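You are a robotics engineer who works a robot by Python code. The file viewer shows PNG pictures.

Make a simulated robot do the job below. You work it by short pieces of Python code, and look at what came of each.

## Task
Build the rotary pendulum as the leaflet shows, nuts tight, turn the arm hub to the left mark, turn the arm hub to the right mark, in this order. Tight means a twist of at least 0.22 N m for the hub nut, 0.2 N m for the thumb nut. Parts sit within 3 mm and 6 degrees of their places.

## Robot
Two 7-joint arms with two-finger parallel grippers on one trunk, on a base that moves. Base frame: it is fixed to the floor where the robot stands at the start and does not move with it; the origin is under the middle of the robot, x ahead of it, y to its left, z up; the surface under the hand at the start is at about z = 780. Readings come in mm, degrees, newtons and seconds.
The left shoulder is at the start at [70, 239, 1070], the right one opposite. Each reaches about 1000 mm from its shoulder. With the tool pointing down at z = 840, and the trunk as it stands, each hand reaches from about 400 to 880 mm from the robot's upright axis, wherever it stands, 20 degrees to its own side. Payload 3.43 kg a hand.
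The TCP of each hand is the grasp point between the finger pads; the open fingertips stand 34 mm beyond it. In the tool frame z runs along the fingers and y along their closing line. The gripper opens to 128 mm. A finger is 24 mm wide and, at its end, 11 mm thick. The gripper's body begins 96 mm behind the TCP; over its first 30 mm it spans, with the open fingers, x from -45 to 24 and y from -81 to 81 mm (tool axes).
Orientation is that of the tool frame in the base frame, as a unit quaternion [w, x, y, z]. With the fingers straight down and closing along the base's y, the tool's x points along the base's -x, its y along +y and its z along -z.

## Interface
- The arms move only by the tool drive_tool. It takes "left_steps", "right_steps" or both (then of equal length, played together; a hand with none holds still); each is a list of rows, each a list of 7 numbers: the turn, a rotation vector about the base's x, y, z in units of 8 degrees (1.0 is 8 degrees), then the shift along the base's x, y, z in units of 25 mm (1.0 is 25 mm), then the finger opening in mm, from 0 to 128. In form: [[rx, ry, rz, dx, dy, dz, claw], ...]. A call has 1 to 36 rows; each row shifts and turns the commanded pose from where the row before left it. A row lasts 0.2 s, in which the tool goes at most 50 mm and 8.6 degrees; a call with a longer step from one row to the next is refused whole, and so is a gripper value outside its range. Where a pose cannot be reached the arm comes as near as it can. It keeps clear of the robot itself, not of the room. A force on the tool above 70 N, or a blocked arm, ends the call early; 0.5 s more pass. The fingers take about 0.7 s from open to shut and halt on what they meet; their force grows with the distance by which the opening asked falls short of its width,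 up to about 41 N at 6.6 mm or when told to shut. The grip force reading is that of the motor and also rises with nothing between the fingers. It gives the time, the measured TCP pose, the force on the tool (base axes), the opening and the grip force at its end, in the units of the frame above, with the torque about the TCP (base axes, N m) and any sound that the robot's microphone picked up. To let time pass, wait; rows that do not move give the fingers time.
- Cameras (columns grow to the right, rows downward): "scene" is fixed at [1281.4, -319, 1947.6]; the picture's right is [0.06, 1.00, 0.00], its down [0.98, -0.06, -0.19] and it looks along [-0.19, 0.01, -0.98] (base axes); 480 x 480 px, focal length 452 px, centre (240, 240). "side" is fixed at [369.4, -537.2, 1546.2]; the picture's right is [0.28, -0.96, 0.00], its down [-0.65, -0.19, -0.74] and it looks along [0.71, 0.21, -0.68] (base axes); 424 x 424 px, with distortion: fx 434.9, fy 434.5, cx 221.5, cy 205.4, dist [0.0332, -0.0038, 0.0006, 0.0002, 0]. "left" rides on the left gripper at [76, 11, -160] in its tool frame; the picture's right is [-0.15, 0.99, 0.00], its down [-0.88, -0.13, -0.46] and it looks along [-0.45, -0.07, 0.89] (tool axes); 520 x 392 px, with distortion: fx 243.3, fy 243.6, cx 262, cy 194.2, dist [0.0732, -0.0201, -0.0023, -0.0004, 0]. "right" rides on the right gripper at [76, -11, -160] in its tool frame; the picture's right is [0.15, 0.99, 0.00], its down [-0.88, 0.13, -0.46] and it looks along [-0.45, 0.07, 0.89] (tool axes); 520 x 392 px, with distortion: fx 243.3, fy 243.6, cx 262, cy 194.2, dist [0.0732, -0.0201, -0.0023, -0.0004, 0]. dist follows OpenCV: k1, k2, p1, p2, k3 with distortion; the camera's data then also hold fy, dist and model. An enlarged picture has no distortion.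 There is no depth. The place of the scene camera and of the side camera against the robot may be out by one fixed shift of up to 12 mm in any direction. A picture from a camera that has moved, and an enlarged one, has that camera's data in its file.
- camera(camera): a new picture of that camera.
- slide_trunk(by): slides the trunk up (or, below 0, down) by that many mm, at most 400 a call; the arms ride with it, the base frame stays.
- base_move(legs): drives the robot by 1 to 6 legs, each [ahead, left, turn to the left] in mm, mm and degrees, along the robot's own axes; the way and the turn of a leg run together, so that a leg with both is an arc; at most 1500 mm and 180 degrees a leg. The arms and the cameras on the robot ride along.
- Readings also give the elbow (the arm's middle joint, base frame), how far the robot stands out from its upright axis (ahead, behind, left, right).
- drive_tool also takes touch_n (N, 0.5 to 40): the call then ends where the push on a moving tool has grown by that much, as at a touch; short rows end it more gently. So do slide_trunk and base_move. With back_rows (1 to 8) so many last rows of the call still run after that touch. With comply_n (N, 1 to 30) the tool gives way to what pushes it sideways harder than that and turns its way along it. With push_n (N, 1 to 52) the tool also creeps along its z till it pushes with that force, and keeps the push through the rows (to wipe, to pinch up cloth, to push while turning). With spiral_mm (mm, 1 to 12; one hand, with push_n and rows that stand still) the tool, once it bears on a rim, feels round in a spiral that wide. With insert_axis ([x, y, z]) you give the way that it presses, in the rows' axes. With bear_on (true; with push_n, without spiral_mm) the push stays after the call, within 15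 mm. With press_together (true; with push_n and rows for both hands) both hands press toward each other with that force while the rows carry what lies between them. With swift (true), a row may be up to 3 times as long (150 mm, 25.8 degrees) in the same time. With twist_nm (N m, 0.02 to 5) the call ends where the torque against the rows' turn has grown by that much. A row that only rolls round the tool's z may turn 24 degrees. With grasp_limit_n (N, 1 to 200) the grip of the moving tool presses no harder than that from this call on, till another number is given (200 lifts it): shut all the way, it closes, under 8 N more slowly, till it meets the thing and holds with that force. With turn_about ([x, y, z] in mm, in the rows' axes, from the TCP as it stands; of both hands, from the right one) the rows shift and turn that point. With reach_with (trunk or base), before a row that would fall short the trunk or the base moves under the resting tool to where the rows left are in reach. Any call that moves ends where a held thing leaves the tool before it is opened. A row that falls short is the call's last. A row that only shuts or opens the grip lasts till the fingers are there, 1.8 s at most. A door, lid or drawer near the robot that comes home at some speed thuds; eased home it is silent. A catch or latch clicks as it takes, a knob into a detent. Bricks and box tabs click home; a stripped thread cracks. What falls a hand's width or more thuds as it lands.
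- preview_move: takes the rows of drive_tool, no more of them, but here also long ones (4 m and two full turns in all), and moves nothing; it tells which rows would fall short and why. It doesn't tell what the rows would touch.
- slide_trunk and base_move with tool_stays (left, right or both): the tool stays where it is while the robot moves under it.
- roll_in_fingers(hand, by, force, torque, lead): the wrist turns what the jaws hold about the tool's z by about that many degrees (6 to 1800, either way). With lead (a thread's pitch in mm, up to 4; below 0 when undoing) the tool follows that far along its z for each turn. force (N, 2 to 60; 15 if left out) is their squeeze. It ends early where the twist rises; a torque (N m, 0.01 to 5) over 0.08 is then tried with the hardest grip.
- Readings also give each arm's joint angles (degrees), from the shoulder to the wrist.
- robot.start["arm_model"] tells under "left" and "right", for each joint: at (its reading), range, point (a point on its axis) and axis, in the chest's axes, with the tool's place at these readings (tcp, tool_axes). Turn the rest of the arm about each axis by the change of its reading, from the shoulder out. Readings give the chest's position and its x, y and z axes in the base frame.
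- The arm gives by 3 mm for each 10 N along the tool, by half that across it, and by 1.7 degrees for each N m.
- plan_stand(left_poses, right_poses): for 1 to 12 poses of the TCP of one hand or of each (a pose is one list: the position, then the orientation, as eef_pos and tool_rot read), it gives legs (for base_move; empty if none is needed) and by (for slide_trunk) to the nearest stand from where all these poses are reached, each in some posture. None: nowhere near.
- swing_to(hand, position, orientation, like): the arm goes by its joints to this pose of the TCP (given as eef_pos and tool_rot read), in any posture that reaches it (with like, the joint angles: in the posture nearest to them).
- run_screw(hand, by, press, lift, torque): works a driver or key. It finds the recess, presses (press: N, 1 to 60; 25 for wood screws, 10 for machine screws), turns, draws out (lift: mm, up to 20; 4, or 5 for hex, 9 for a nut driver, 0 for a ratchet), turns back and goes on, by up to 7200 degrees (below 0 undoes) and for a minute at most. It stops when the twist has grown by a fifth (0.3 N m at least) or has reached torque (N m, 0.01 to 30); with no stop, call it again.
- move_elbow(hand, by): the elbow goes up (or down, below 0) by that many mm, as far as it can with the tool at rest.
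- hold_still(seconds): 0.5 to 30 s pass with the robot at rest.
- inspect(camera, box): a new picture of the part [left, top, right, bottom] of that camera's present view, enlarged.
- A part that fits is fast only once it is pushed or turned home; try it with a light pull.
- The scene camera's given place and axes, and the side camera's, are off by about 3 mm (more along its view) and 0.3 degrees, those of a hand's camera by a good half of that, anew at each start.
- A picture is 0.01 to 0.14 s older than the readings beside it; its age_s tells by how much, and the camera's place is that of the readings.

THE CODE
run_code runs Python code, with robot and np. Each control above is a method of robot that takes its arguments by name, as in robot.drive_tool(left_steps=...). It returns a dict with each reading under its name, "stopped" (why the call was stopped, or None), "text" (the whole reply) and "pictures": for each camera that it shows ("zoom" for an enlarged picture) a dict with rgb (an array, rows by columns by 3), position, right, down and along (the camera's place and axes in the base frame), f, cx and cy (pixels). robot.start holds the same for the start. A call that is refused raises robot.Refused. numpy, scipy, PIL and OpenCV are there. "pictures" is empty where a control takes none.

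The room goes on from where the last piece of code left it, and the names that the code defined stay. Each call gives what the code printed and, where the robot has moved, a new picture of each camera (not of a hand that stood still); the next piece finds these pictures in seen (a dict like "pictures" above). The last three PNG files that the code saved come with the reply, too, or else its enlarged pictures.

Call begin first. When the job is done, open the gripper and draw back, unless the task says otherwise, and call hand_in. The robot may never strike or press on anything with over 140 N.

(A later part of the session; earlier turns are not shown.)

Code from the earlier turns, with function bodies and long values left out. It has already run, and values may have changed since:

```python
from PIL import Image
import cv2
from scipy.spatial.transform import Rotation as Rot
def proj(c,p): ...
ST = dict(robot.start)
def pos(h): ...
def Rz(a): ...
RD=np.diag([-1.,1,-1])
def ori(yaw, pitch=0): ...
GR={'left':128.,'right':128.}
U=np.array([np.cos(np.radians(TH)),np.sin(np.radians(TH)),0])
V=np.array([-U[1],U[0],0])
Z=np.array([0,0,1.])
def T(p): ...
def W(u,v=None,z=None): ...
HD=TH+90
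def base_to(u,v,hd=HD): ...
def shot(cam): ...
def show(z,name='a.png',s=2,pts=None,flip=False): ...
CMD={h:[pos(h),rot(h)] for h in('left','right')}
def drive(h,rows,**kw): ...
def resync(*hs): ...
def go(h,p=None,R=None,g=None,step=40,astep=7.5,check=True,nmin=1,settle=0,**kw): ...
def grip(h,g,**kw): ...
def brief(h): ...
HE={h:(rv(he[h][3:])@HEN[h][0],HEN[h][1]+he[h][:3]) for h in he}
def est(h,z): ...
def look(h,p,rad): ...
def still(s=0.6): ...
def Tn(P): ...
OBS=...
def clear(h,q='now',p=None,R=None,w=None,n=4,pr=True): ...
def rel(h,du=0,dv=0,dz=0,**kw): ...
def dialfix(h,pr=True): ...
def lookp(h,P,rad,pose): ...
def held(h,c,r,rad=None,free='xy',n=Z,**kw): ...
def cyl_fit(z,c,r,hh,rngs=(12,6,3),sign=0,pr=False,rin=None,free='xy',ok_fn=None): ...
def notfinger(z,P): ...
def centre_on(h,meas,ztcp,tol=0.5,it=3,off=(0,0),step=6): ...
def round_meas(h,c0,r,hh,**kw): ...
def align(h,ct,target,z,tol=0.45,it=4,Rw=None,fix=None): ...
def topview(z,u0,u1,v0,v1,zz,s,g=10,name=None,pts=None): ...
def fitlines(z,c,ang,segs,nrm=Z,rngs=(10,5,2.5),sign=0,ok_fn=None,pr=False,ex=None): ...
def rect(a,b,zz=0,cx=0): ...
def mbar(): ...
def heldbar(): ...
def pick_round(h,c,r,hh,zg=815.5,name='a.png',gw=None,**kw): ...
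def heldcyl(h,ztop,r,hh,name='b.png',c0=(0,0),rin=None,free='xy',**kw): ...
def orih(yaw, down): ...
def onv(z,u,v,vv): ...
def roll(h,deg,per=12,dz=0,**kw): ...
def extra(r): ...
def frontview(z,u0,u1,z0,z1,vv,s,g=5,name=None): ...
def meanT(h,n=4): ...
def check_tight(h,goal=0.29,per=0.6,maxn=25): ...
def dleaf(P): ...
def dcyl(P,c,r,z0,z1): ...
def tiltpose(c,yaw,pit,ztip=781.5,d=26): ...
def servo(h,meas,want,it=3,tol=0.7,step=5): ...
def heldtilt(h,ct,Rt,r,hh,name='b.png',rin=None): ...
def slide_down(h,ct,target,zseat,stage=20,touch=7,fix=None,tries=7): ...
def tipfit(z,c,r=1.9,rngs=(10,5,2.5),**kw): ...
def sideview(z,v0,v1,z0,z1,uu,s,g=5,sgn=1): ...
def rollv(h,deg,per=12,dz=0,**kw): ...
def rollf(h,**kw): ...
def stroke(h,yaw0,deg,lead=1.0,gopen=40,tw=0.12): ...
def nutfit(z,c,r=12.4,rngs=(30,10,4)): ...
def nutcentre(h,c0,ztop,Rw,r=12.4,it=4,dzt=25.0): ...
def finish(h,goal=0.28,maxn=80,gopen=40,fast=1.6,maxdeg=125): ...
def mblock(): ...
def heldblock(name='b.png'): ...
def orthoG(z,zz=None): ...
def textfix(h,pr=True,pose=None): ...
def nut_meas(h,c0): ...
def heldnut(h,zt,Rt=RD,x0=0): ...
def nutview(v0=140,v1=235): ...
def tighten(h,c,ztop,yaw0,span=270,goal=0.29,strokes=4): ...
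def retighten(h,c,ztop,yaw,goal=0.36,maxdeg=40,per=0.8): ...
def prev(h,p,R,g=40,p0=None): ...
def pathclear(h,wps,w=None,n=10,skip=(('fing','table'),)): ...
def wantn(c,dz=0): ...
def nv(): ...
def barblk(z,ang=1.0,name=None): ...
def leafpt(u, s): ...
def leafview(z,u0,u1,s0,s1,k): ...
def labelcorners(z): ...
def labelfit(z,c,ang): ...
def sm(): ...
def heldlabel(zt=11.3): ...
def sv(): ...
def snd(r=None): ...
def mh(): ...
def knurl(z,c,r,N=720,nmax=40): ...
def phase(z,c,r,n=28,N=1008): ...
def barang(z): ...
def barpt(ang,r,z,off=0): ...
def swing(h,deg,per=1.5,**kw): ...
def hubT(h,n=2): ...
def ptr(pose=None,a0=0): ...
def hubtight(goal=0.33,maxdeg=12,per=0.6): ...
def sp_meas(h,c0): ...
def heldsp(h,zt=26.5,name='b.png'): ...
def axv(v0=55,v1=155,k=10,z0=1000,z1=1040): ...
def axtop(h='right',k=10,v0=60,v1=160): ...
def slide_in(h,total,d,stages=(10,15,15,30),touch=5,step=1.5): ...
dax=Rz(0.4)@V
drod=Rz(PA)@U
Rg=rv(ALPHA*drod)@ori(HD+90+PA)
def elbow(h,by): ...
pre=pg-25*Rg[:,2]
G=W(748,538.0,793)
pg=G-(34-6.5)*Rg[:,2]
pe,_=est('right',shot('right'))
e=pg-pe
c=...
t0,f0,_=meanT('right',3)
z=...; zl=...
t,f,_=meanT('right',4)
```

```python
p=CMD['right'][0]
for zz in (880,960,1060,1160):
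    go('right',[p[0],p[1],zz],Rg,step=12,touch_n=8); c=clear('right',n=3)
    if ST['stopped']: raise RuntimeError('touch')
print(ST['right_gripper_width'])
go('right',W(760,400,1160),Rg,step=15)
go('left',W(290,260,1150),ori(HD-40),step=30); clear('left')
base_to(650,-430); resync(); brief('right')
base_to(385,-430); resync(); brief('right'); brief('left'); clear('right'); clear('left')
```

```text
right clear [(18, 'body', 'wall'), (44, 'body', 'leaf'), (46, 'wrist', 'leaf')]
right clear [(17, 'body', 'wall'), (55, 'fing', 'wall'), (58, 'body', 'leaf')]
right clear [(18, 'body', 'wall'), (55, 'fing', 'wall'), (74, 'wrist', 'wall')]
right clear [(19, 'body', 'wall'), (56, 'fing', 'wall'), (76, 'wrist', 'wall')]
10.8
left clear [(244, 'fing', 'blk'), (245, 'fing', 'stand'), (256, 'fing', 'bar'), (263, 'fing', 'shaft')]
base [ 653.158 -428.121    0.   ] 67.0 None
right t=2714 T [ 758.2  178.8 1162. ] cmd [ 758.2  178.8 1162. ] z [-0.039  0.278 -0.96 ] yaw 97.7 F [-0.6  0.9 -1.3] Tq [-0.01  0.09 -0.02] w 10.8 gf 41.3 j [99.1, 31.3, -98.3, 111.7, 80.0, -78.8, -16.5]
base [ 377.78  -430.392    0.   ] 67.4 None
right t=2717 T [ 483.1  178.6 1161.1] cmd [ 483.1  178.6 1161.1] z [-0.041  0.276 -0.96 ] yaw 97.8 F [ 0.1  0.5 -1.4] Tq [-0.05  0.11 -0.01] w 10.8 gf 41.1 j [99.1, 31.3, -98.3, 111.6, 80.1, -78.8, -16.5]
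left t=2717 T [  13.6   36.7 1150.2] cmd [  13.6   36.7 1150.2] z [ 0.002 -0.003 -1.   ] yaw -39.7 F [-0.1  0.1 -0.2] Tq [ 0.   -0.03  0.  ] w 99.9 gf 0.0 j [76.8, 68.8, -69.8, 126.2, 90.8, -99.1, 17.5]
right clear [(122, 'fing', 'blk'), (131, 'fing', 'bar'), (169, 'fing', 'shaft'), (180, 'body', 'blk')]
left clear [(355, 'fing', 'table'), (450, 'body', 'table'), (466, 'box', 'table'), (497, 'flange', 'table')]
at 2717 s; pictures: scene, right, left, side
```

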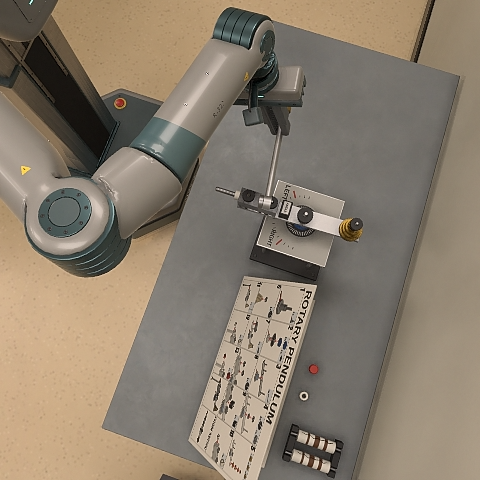

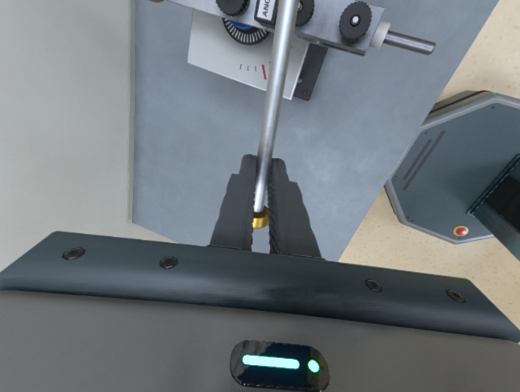

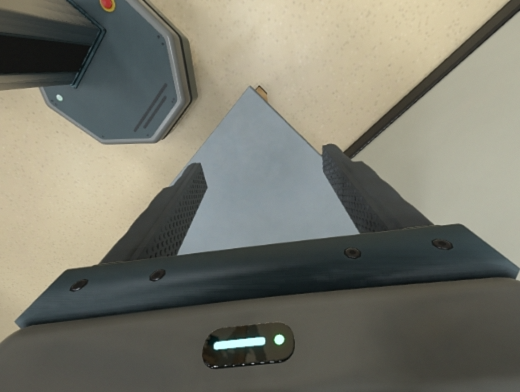

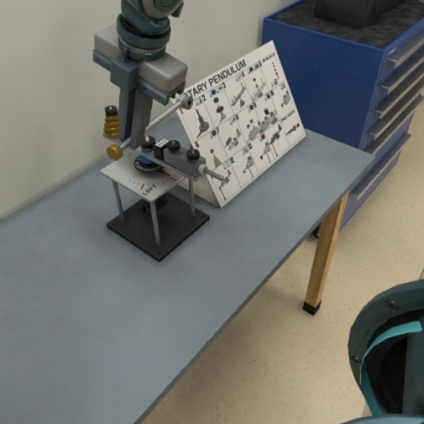

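```python
Rl=Rz(-52.5)@Rg; Gl=W(345,225,793); pl=Gl-27.5*Rl[:,2]
print(prev('right',pl,Rl,0)[:200])
go('right',[pl[0],pl[1],1150],Rl,step=15,astep=4); clear('right')
go('right',[pl[0],pl[1],950],Rl,step=15); clear('right')
go('right',[pl[0],pl[1],835],Rl,step=10,touch_n=6,settle=2); clear('right'); t0,f0,_=meanT('right',2)
for i in range(22):
    drive('right',[[0,0,0,0,0,-(2.0 if pos('right')[2]>826 else 0.8)/25,0]]); t,f,_=meanT('right',2); print('%.1f'%pos('right')[2],(f[2]).round(1),t[:2].round(2),end=' | ')
    if f[2]>1.2: break
brief('right')
```

```text
every row is in reach
right clear [(235, 'fing', 'blk'), (241, 'fing', 'stand'), (247, 'fing', 'bar'), (254, 'fing', 'shaft')]
right clear [(149, 'fing', 'table'), (153, 'body', 'stand'), (156, 'fing', 'stand'), (170, 'fore', 'blk')]
right clear [(36, 'fing', 'table'), (109, 'body', 'table'), (115, 'fore', 'blk'), (121, 'body', 'stand')]
833.5 -1.0 [0.09 0.09] | 830.8 -1.8 [0.07 0.08] | 831.1 -1.2 [0.07 0.07] | 828.4 -1.2 [0.06 0.11] | 825.5 -1.6 [0.08 0.09] | 823.9 -1.6 [0.08 0.08] | 821.9 -1.9 [0.08 0.07] | 822.7 -1.9 [0.06 0.1 ] | 821.1 -1.5 [0.05 0.05] | 820.7 -0.5 [ 0.01 -0.01] | 820.7 -0.5 [-0.02 -0.02] | 820.5 1.7 [-0.07 -0.16] | right t=2750 T [339.7 219.7 820.5] cmd [340.2 219.4 819.7] z [ 0.205  0.193 -0.96 ] yaw 45.1 F [1.5 0.4 1.7] Tq [-0.05 -0.15  0.01] w 10.7 gf 41.1 j [69.9, -4.5, -112.0, 58.5, 66.3, -70.4, 29.6]
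at 2750 s; pictures: scene, right, side
```

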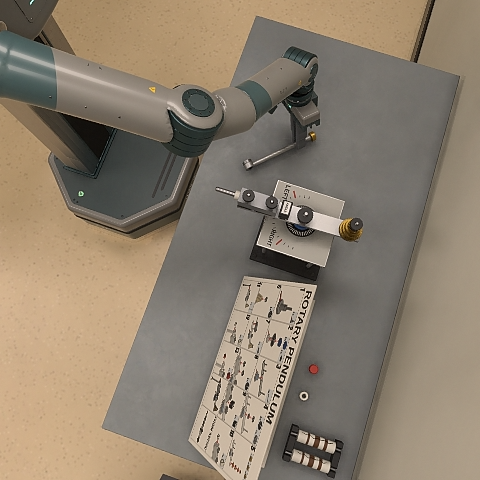

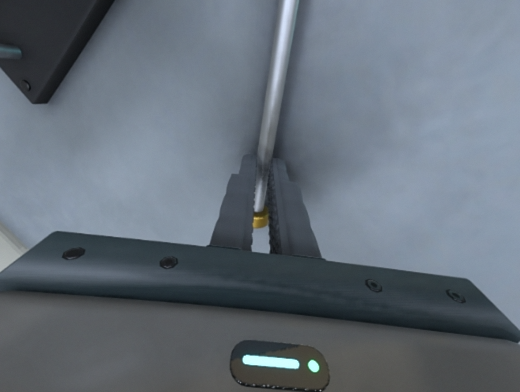

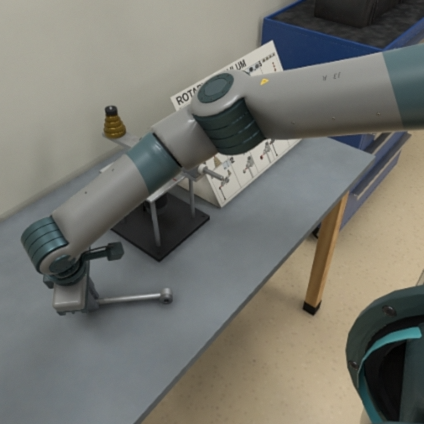

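```python
drive('right',[[0,0,0,0,0,0.4/25,0]]); grip('right',14); grip('right',22); still(0.5); resync('right')
go('right',CMD['right'][0]-30*Rl[:,2],step=5); go('right',CMD['right'][0]+[0,0,300],step=30)
go('right',W(540,60,1160),ori(HD+100),g=100,step=30); clear('right')
base_to(660,-480); resync(); brief('right'); brief('left')
R45=ori(HD+45)
wps=[(W(380,150,1100),R45),(W(395,175,930),R45)]
if pathclear('left',wps,60)>20:
    for p,R in wps: go('left',p,R,g=60,step=30); clear('left'); print(ST['left_joint angles'])
    go('left',settle=2); still()
z=look('left',W(430,140,793),62); show(z,'a.png'); zE1=z
Image.fromarray(topview(z,370,490,85,200,793,7,g=5)).save('b.png')
```

```text
right clear [(99, 'fing', 'blk'), (109, 'fing', 'bar'), (186, 'body', 'blk'), (189, 'fing', 'shaft')]
base [ 652.625 -482.626    0.   ] 67.5 None
right t=2762 T [ 813.2   10.1 1159.4] cmd [ 813.2   10.1 1159.4] z [-0.006 -0.002 -1.   ] yaw 99.9 F [ 0.2 -0.5  1. ] Tq [ 0.01 -0.07 -0.01] w 99.5 gf 0.0 j [97.4, 40.1, -93.4, 123.0, 95.4, -87.6, -17.7]
left t=2762 T [ 286.1  -14.  1149.4] cmd [ 286.1  -14.  1149.4] z [ 0.004 -0.005 -1.   ] yaw -39.7 F [-0.4  0.4 -0.3] Tq [-0.01 -0.05  0.  ] w 99.9 gf 0.1 j [77.9, 68.8, -70.5, 126.0, 91.3, -99.2, 17.5]
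path [(163, 'fing', 'blk', 1.0), (72, 'body', 'stand', 1.0)]
off command [ 4.485 -0.914  1.2  ] [-0.445  0.158  0.101]
left clear [(159, 'fing', 'blk'), (162, 'fing', 'stand'), (171, 'fing', 'bar'), (175, 'body', 'blk')]
[75.5, 43.8, -72.5, 97.1, 80.6, -98.7, 96.6]
left clear [(73, 'body', 'stand'), (80, 'fing', 'stand'), (99, 'cam', 'blk'), (108, 'body', 'bar')]
[64.8, 37.8, -78.8, 83.9, 70.7, -83.5, 90.9]
at 2768 s; pictures: scene, right, left, side, a.png, b.png
```

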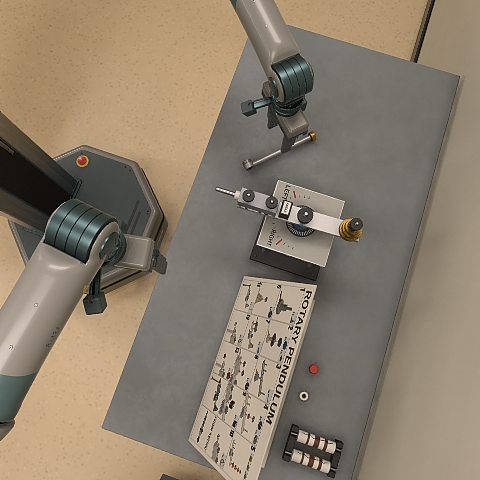

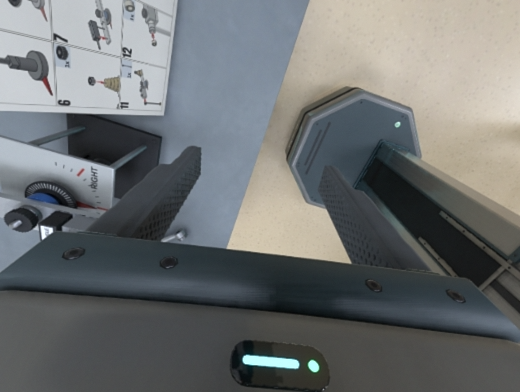

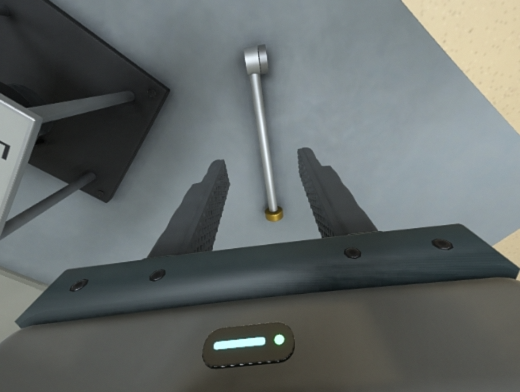

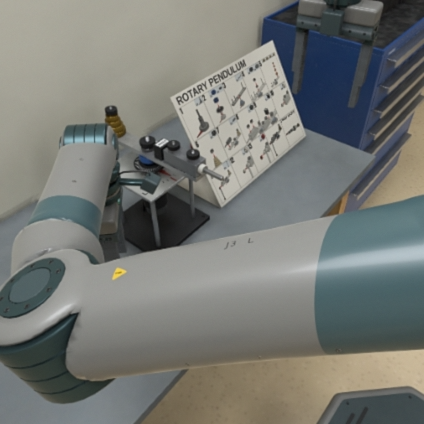

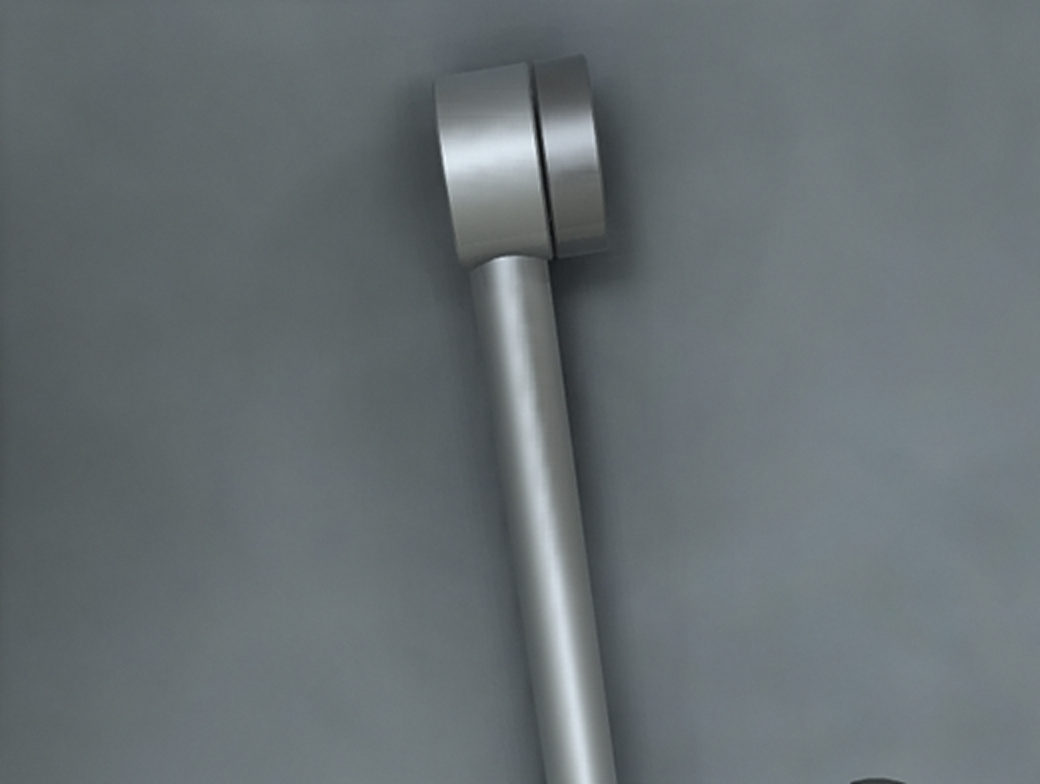

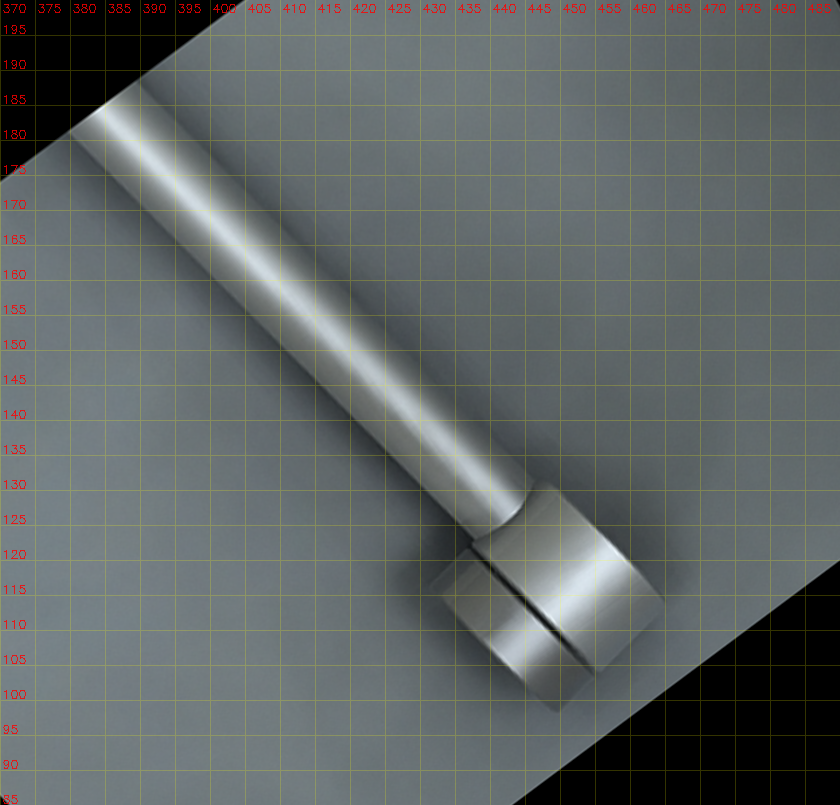

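```python
def plview(z,c,ex,ey,x0,x1,y0,y1,k,g=5,gam=0.75):
    X,Y=np.meshgrid(x0+(np.arange(int((x1-x0)*k))+.5)/k,y1-(np.arange(int((y1-y0)*k))+.5)/k)
    P=c+X[...,None]*ex+Y[...,None]*ey
    uv=proj(z,P.reshape(-1,3)).reshape(*X.shape,2).astype(np.float32)-0.5
    im=cv2.remap(z['rgb'],uv[...,0],uv[...,1],cv2.INTER_CUBIC); im=(255*(im/255.)**gam).astype(np.uint8); ov=im.copy()
    for x in np.arange(np.ceil(x0/g)*g,x1,g): cv2.line(ov,(int((x-x0)*k),0),(int((x-x0)*k),im.shape[0]),(255,255,0),1); cv2.putText(im,'%g'%x,(int((x-x0)*k)+2,12),0,0.38,(255,0,0),1)
    for y in np.arange(np.ceil(y0/g)*g,y1,g): cv2.line(ov,(0,int((y1-y)*k)),(im.shape[1],int((y1-y)*k)),(255,255,0),1); cv2.putText(im,'%g'%y,(2,int((y1-y)*k)-2),0,0.38,(255,0,0),1)
    return cv2.addWeighted(im,0.78,ov,0.22,0)
def toolview(h,zt,x0=-20,x1=70,y0=-25,y1=25,k=11,rad=42,xc=28):
    z=lookp(h,RD@np.array([xc,0,zt]),rad,(np.zeros(3),RD))
    return z,plview(z,RD@np.array([0,0,zt]),RD[:,0],-RD[:,1],x0,x1,y0,y1,k)
de=Rz(-45)@U; E0=W(451.2,117.7,793); Gp=E0-48*de
go('left',[Gp[0],Gp[1],850],R45,g=34,step=15,settle=2); still(); clear('left')
pe,Re=est('left',shot('left')); z,im=toolview('left',pe[2]-793); Image.fromarray(im).save('a.png'); print(T(pe))
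```

```text
left clear [(29, 'body', 'stand'), (57, 'fing', 'table'), (78, 'fing', 'stand'), (80, 'cam', 'bar')]
[417.394 151.948 850.957]
at 2771 s; pictures: scene, left, side, a.png
```

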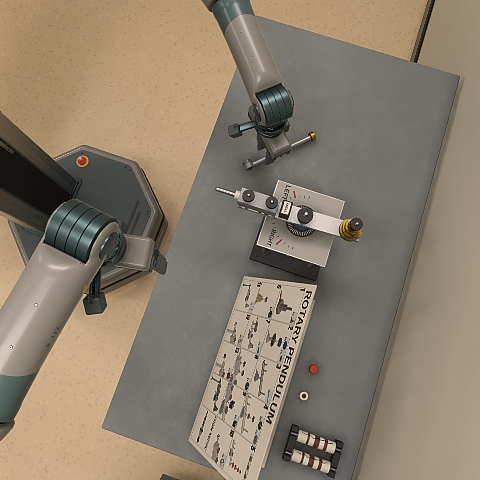

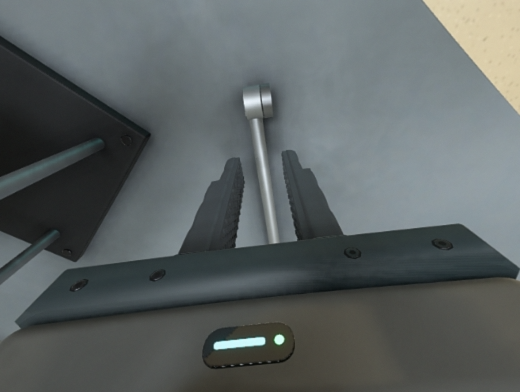

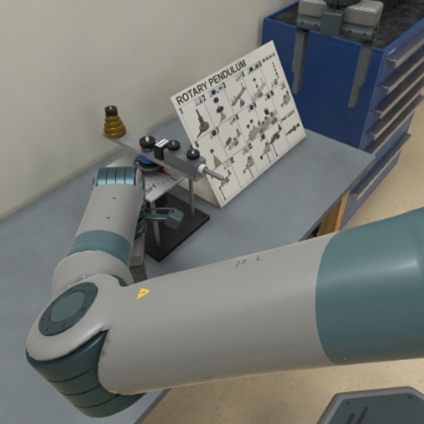

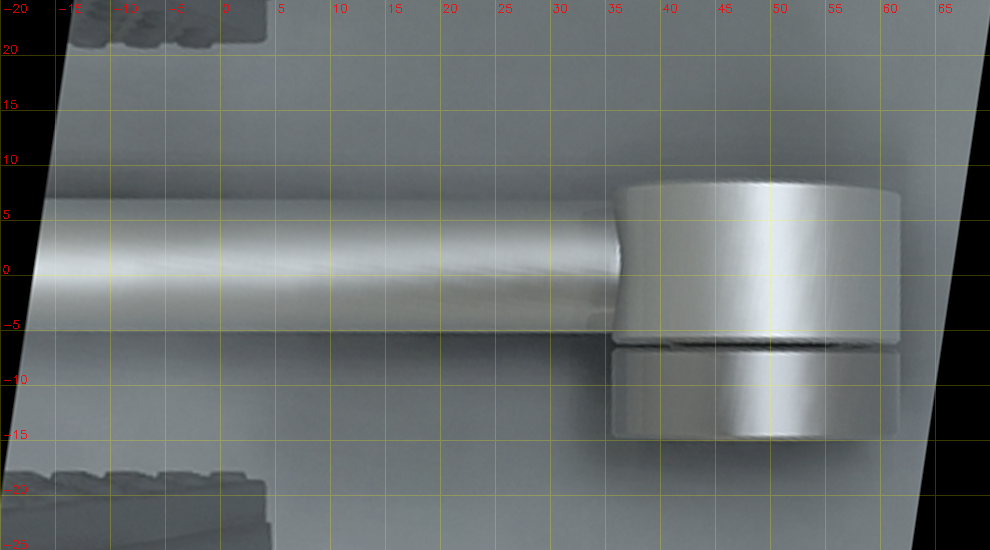

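```python
go('left',CMD['left'][0]-0.9*R45[:,1]+[0,0,816.7-pe[2]],R45,g=26,step=4,touch_n=5,settle=2); still(); clear('left')
pe,Re=est('left',shot('left')); z,im=toolview('left',pe[2]-793); Image.fromarray(im).save('a.png'); print(T(pe)); brief('left')
```

```text
left clear [(21, 'fing', 'table'), (27, 'body', 'stand'), (78, 'cam', 'bar'), (78, 'flange', 'stand')]
[419.744 151.482 815.315]
left t=2774 T [419.8 152.2 815.7] cmd [418.2 152.3 816.2] z [ 0.002  0.002 -1.   ] yaw 45.1 F [-0.2  0.  -0.3] Tq [-0.01 -0.   -0.01] w 25.9 gf 0.0 j [56.0, 33.4, -81.5, 77.6, 64.1, -73.4, 91.4]
at 2774 s; pictures: scene, left, side, a.png
```

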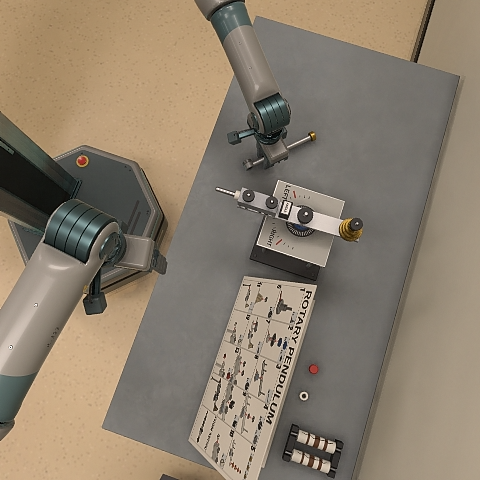

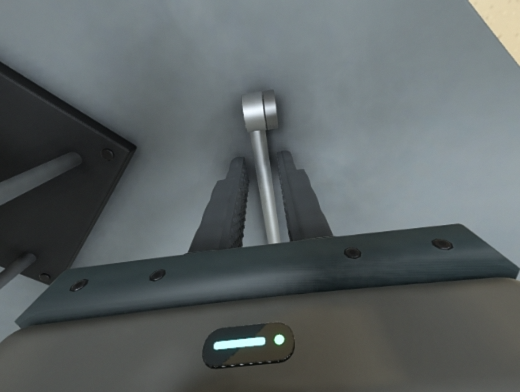

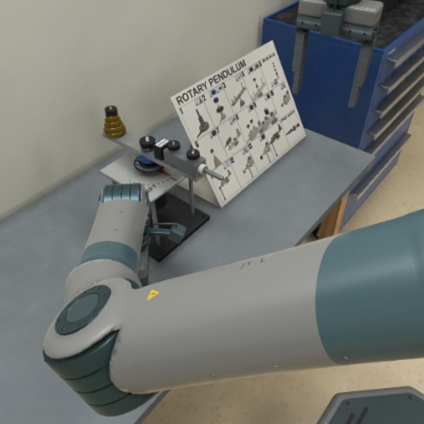

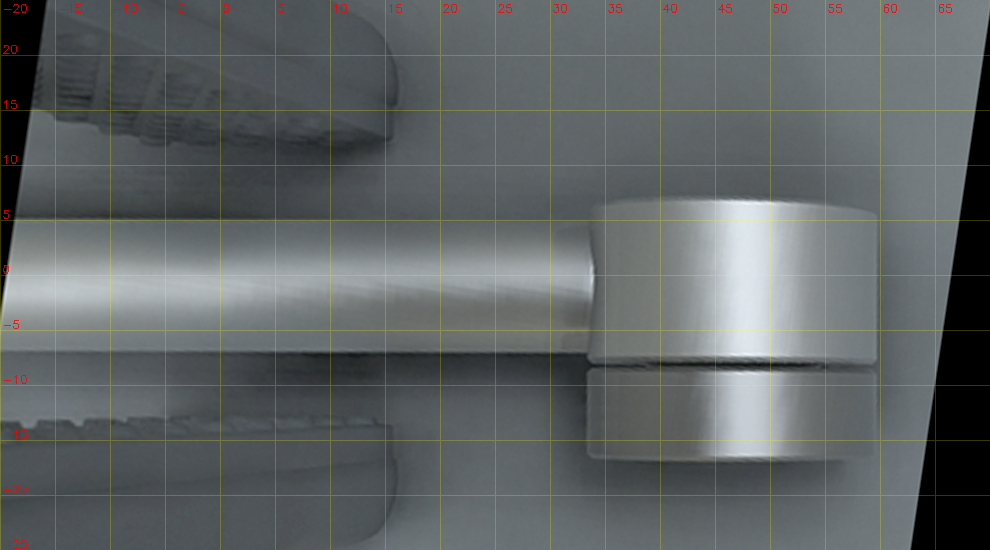

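```python
go('left',CMD['left'][0]+0.8*R45[:,1]+[0,0,0.3],R45,step=1,settle=2,check=False); still()
pe,Re=est('left',shot('left')); ZT=pe[2]-793; z,im0=toolview('left',ZT,x0=0,y0=-22,y1=15,k=14)
grip('left',16); grip('left',0,grasp_limit_n=200); still(0.5); brief('left')
z,im1=toolview('left',ZT,x0=0,y0=-22,y1=15,k=14)
go('left',CMD['left'][0]+[0,0,20],step=2); t,f,_=meanT('left',3); print(f.round(2),t.round(3),ZT)
z,im2=toolview('left',ZT,x0=0,y0=-22,y1=15,k=14)
Image.fromarray(np.vstack([im0[60:],im2[60:]])).save('a.png')
```

```text
left t=2777 T [419.1 152.4 816.4] cmd [418.8 152.2 816.4] z [ 0.  0. -1.] yaw 45.1 F [ 0.1  1.1 -0.2] Tq [-0.05 -0.07  0.02] w 11.0 gf 41.2 j [56.0, 33.6, -81.5, 77.7, 64.2, -73.6, 91.4]
[ 0.42 -0.33 -1.63] [-0.036 -0.026  0.01 ] 22.765599099658743
at 2781 s; pictures: scene, left, side, a.png
```

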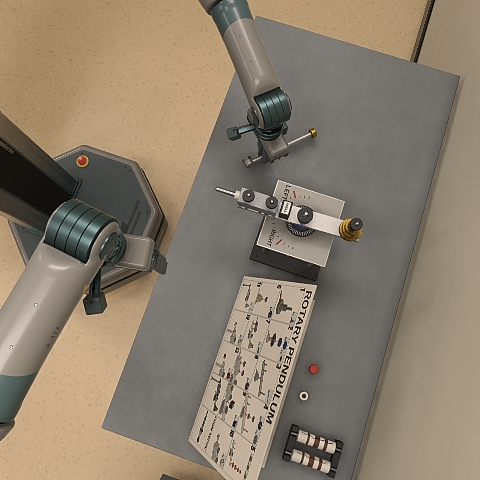

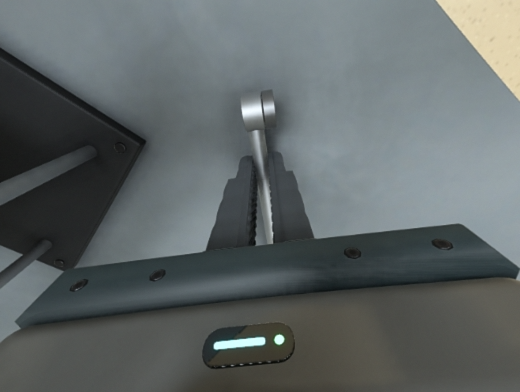

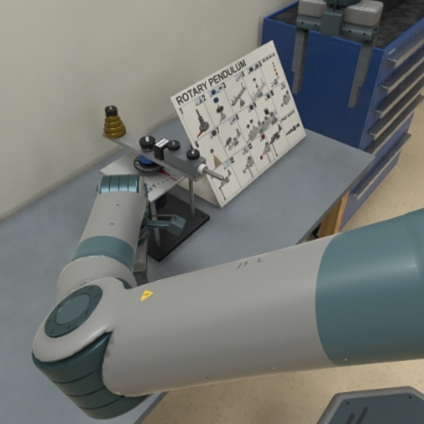

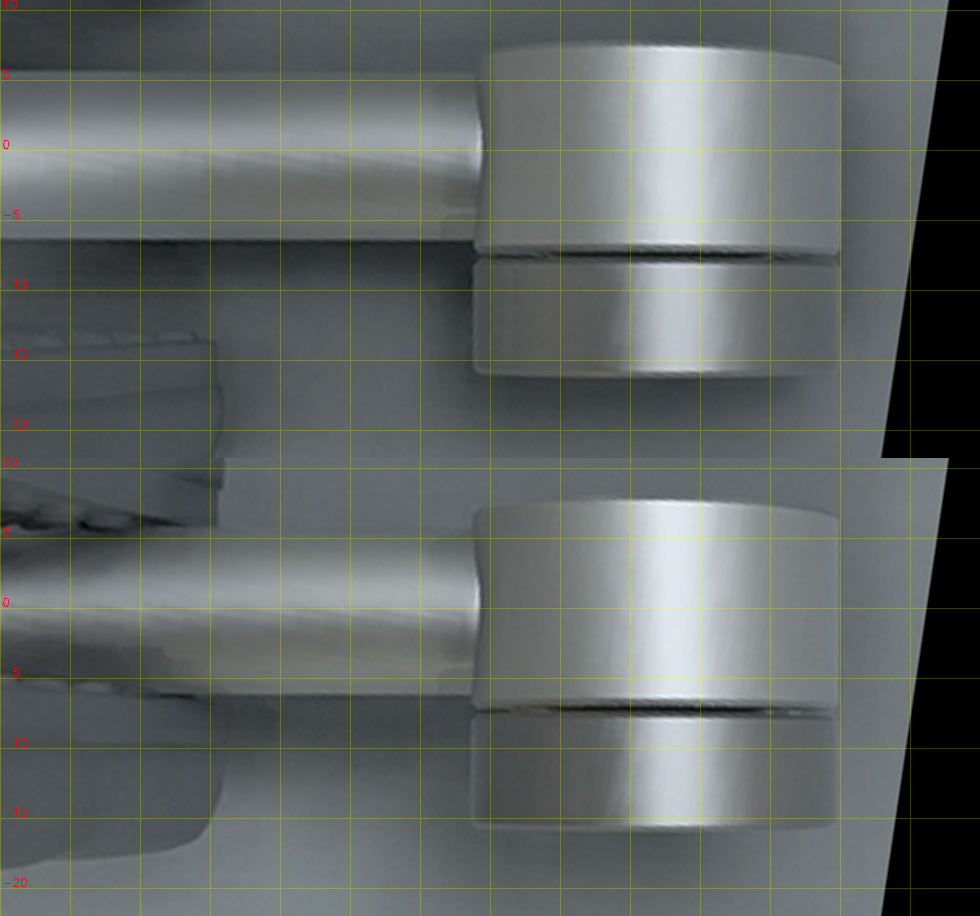

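```python
RF=orih(HD-90+0.4,0); B3=np.stack([U,V,Z]); print((B3@RF).round(3))
EYE=np.array([46.7,0,22.8])
def pendclear(wps,h='left',n=12):
    p0,R0=CMD[h]; out=[]
    L=np.array([[x,0,22.8] for x in np.linspace(-160,60,23)])
    for p1,R1 in wps:
        rvv=Rot.from_matrix(R1@R0.T).as_rotvec(); best=(1e9,)
        for s in np.linspace(0,1,n+1):
            P=Tn(p0+(p1-p0)*s+L@(Rot.from_rotvec(rvv*s).as_matrix()@R0).T)
            for o,f in OBS.items(): best=min(best,(round(float(f(P).min()-14)),o))
        out.append(best); p0,R0=p1,R1
    print('pend',out); return min(x[0] for x in out)
wps=[(W(410,130,1020),R45),(W(430,60,1020),RF),(W(582.5,35,985),RF),(W(582.5,50,972.6),RF)]
if pathclear('left',wps,12)>15 and pendclear(wps)>12:
    for p,R in wps: go('left',p,R,step=15,astep=5); clear('left'); print(ST['left_joint angles'])
    go('left',settle=2); still(); brief('left')
```

```text
[[ 0.     0.007  1.   ]
 [ 0.    -1.     0.007]
 [ 1.     0.    -0.   ]]
path [(28, 'body', 'stand', 0.0), (107, 'body', 'blk', 0.0), (31, 'fing', 'blk', 0.9), (29, 'fing', 'blk', 0.3)]
pend [(20, 'table'), (65, 'table'), (31, 'table'), (19, 'table')]
left clear [(106, 'body', 'blk'), (117, 'body', 'bar'), (123, 'fing', 'stand'), (148, 'fing', 'bar')]
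[69.0, 42.5, -76.0, 99.8, 74.6, -92.1, 100.7]
left clear [(149, 'fing', 'bar'), (152, 'fing', 'blk'), (157, 'fing', 'stand'), (165, 'wrist', 'table')]
[24.6, 49.0, -40.2, 82.8, 148.0, -69.9, 77.8]
left clear [(35, 'fing', 'blk'), (81, 'body', 'bar'), (84, 'body', 'blk'), (86, 'fing', 'bar')]
[21.4, 36.8, -42.7, 90.9, 135.0, -55.4, 83.2]
left clear [(33, 'fing', 'blk'), (73, 'fing', 'bar'), (77, 'body', 'stand'), (78, 'body', 'bar')]
[22.5, 34.9, -42.7, 86.4, 135.1, -57.7, 81.6]
left t=2793 T [582.6  49.2 972.8] cmd [582.5  49.6 972.7] z [ 1.     0.009 -0.005] yaw 90.5 F [ 0.8 -0.1 -1.5] Tq [0.04 0.06 0.  ] w 11.0 gf 41.3 j [22.6, 34.9, -42.7, 86.4, 135.0, -57.6, 81.6]
at 2793 s; pictures: scene, left, side
```

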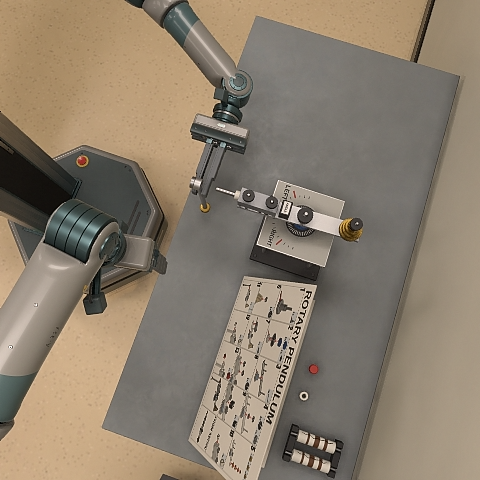

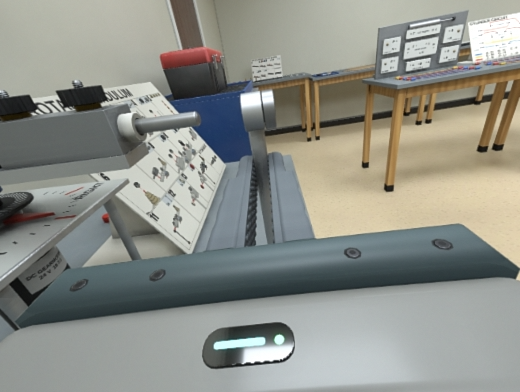

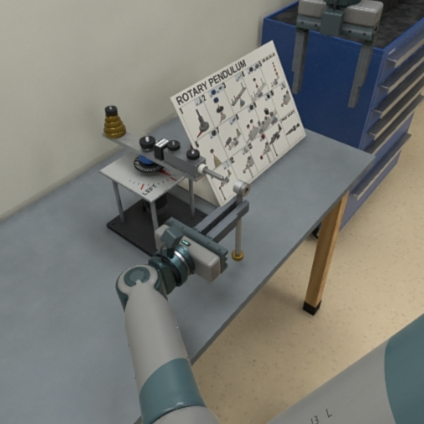

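```python
RV=orih(HD+0.4,4)
camoff=HE['right'][1]; print(camoff)
pv=W(607.3,-190,1019.3)-RV@camoff; print(T(pv))
wps=[(W(810,20,1120),ori(HD+175)),(W(790,10,1060),orih(HD,65)),(W(760,-10,990),orih(HD,30)),(W(700,-25,950),orih(HD,8)),(pv,RV)]
pathclear('right',wps,90)
for p,R in wps:
    go('right',p,R,g=90,step=30); print(ST['right_joint angles'])
go('right',settle=2); still(); clear('right')
PR=est('right',shot('right'))
zf=lookp('right',W(605,50,1015),34,PR); Image.fromarray(frontview(zf,580,630,990,1040,45,16)).save('a.png')
```

```text
[  73.812   -9.9   -157.243]
[616.141 -38.223 934.699]
path [(165, 'fing', 'blk', 1.0), (132, 'fing', 'blk', 1.0), (116, 'fing', 'blk', 0.9), (107, 'fing', 'blk', 0.6), (111, 'fing', 'blk', 0.0)]
[92.1, 39.0, -94.5, 121.0, 90.0, -86.2, -93.5]
[84.7, 36.1, -103.2, 137.0, 50.3, -87.7, -75.8]
[66.9, 23.7, -124.2, 136.8, -8.2, -112.6, -61.9]
[46.7, 17.1, -120.7, 117.7, -44.2, -115.7, -74.8]
[32.4, 10.7, -107.2, 106.1, -57.1, -105.8, -84.7]
right clear [(130, 'fing', 'blk'), (143, 'fing', 'table'), (170, 'fing', 'bar'), (176, 'box', 'table')]
at 2804 s; pictures: scene, right, left, side, a.png
```

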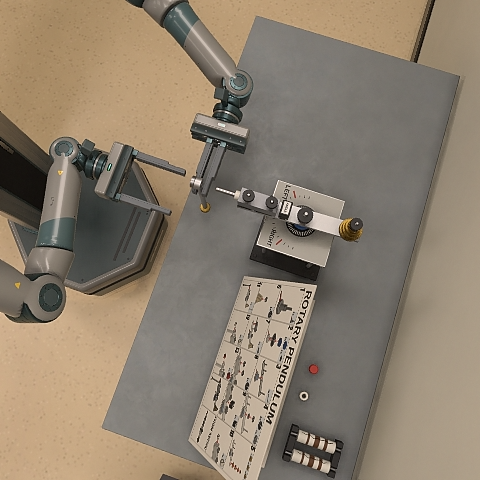

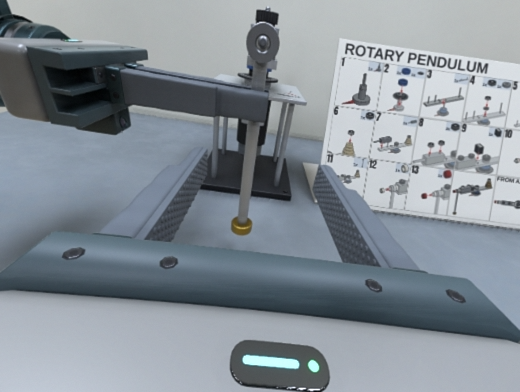

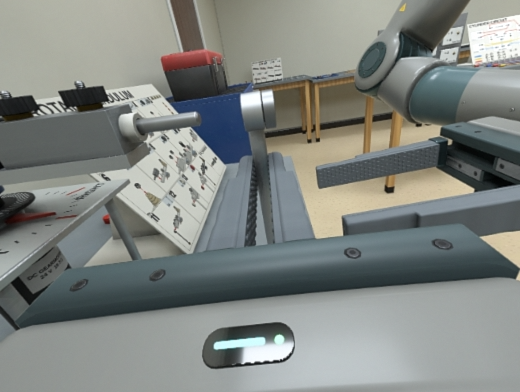

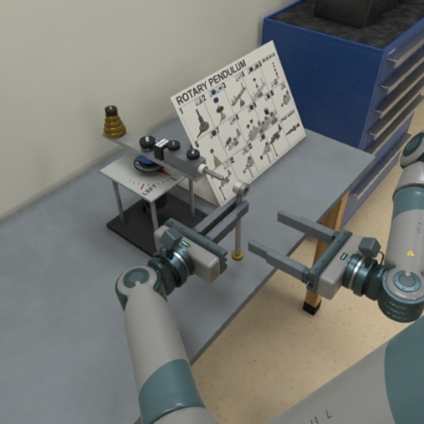

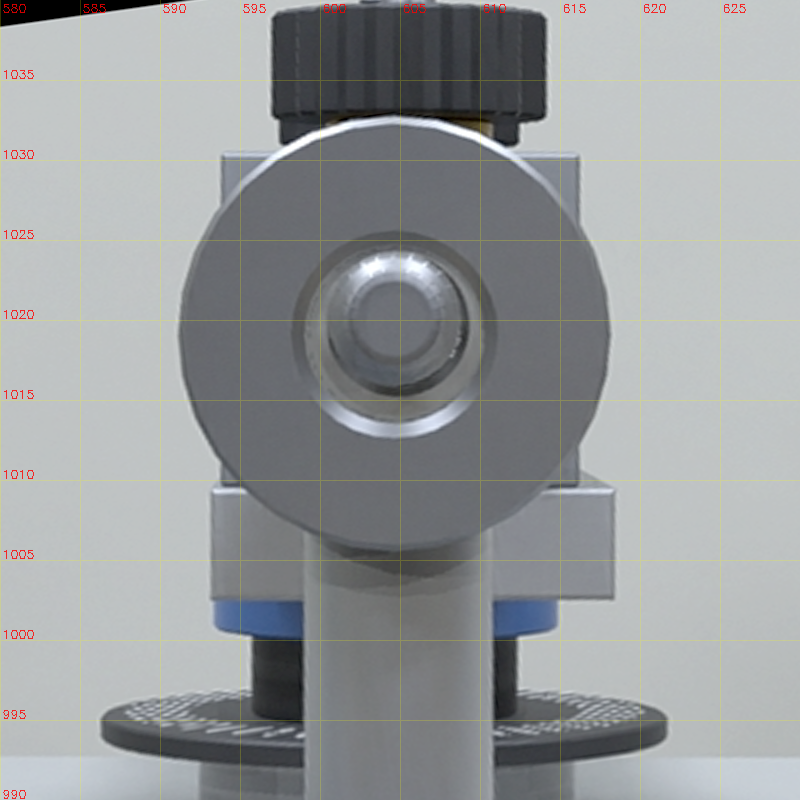

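```python
go('left',CMD['left'][0]+28*dax+0.5*Z,RF,step=4,touch_n=4,settle=2); still(); brief('left')
def fv(vv=65): return frontview(lookp('right',W(605,vv,1019),24,PR),588,622,1002,1036,vv,18)
def lv(k=10):
    z=look('left',W(605,105,1015),42); return sideview(z,55,150,990,1040,605,k)
Image.fromarray(fv(62)).save('a.png'); Image.fromarray(lv()).save('b.png')
```

```text
left t=2806 T [582.1  78.4 973.2] cmd [582.3  77.8 973.2] z [1.    0.011 0.004] yaw 90.7 F [ 0.3  1.1 -1.7] Tq [-0.01  0.03  0.01] w 11.0 gf 40.8 j [25.8, 32.8, -43.0, 80.7, 135.9, -60.4, 80.8]
at 2806 s; pictures: scene, left, side, a.png, b.png
```

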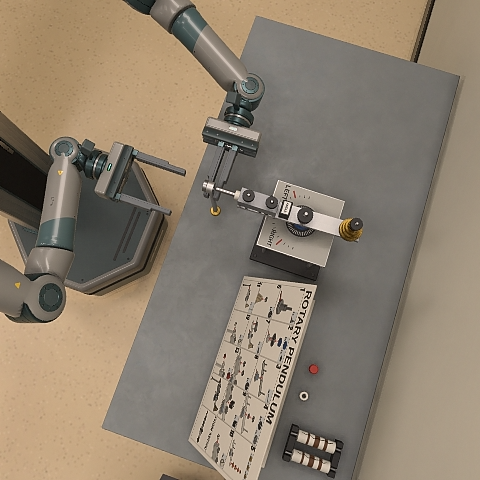

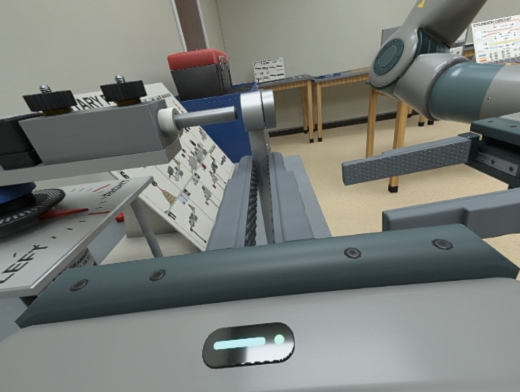

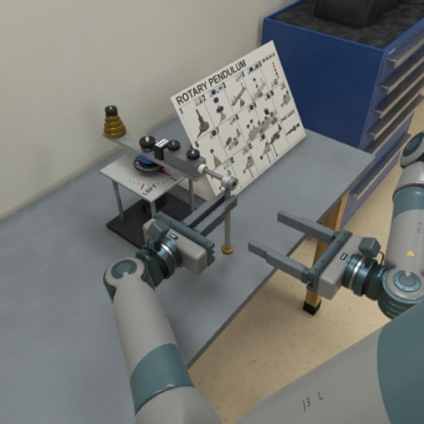

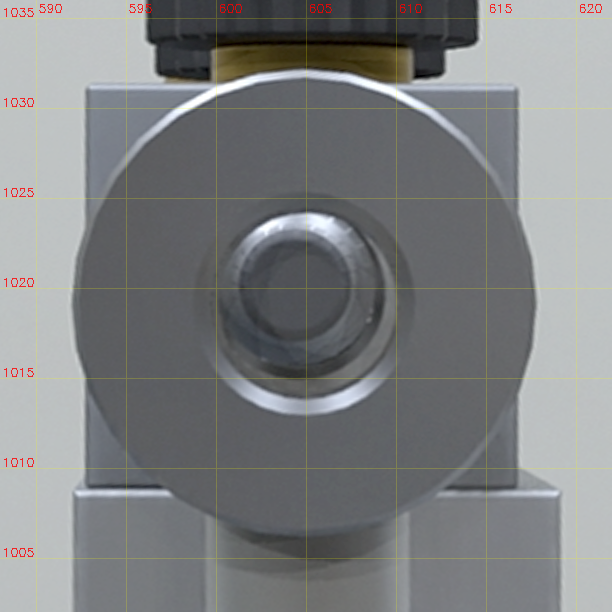

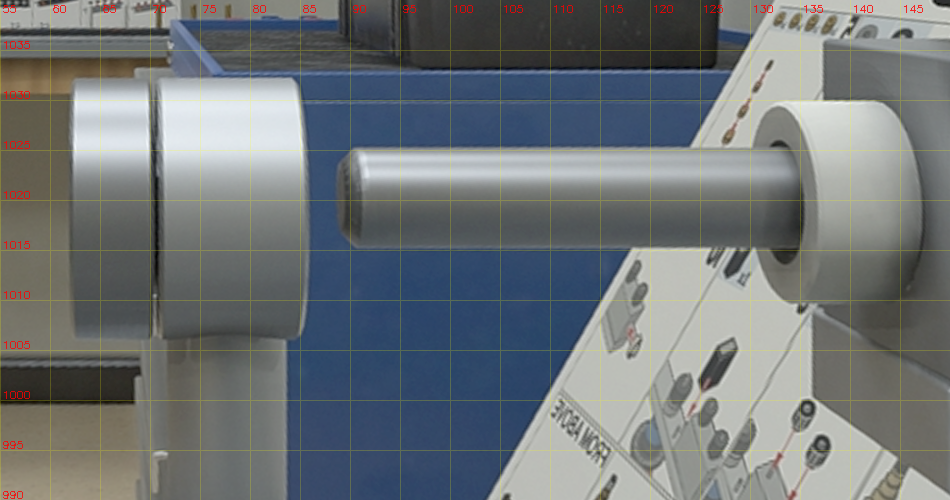

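```python
def slide_in(h,total,d,stages=(10,15,15,30),touch=5,step=1.5,view=None):
    done=0; v0=pos(h)@d; t0,f0,_=meanT(h,4); ims=[]
    for s in stages:
        s=min(s,total-done)
        if s<=0: break
        r=go(h,CMD[h][0]+s*d,step=step,touch_n=touch,check=False); stp=r['stopped']; sn=snd(r); done+=s
        t,f,o=meanT(h,2); f=f-f0; print('  went %.1f'%(pos(h)@d-v0),'T',T(pos(h)).round(1),'F',f.round(1),'Tq',(t-t0).round(2),sn)
        if stp or f[1]<-3.5: return True
        c=np.clip(np.array([f[0],f[2]])*0.2,-0.8,0.8)*(np.abs([f[0],f[2]])>1.0)
        if np.any(c): drive(h,[[0,0,0,*map(float,(c[0]*U+c[1]*Z)/25),GR[h]]])
    return False
go('left',CMD['left'][0]-0.4*U+0.9*Z,RF,step=1,settle=2,check=False); still()
a=fv(62)
hit=slide_in('left',50.5,dax,stages=(9,10,12,12,20),touch=4,step=1.2)
Image.fromarray(np.hstack([a,fv(110)])).save('a.png'); Image.fromarray(lv()).save('b.png')
```

```text
went 6.6 T [580.5  85.6 973.3] F [-0.8 -0.3 -1.1] Tq [ 0.01 -0.01  0.02] []
  went 17.6 T [581.   96.6 973.8] F [-0.5  0.1 -0.7] Tq [ 0.01 -0.01  0.  ] []
  went 28.1 T [580.9 107.1 971.5] F [-0.6  0.1  0.5] Tq [ 0.02 -0.02 -0.01] []
  went 39.4 T [579.7 118.4 972.4] F [-0.4  0.1  0.4] Tq [-0.01 -0.01  0.04] []
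  went 45.7 T [581.4 124.7 973.5] F [-1.3 -3.9 -1.6] Tq [ 0.04 -0.01  0.03] ['heard: snap']
at 2827 s; pictures: scene, left, side, a.png, b.png
```

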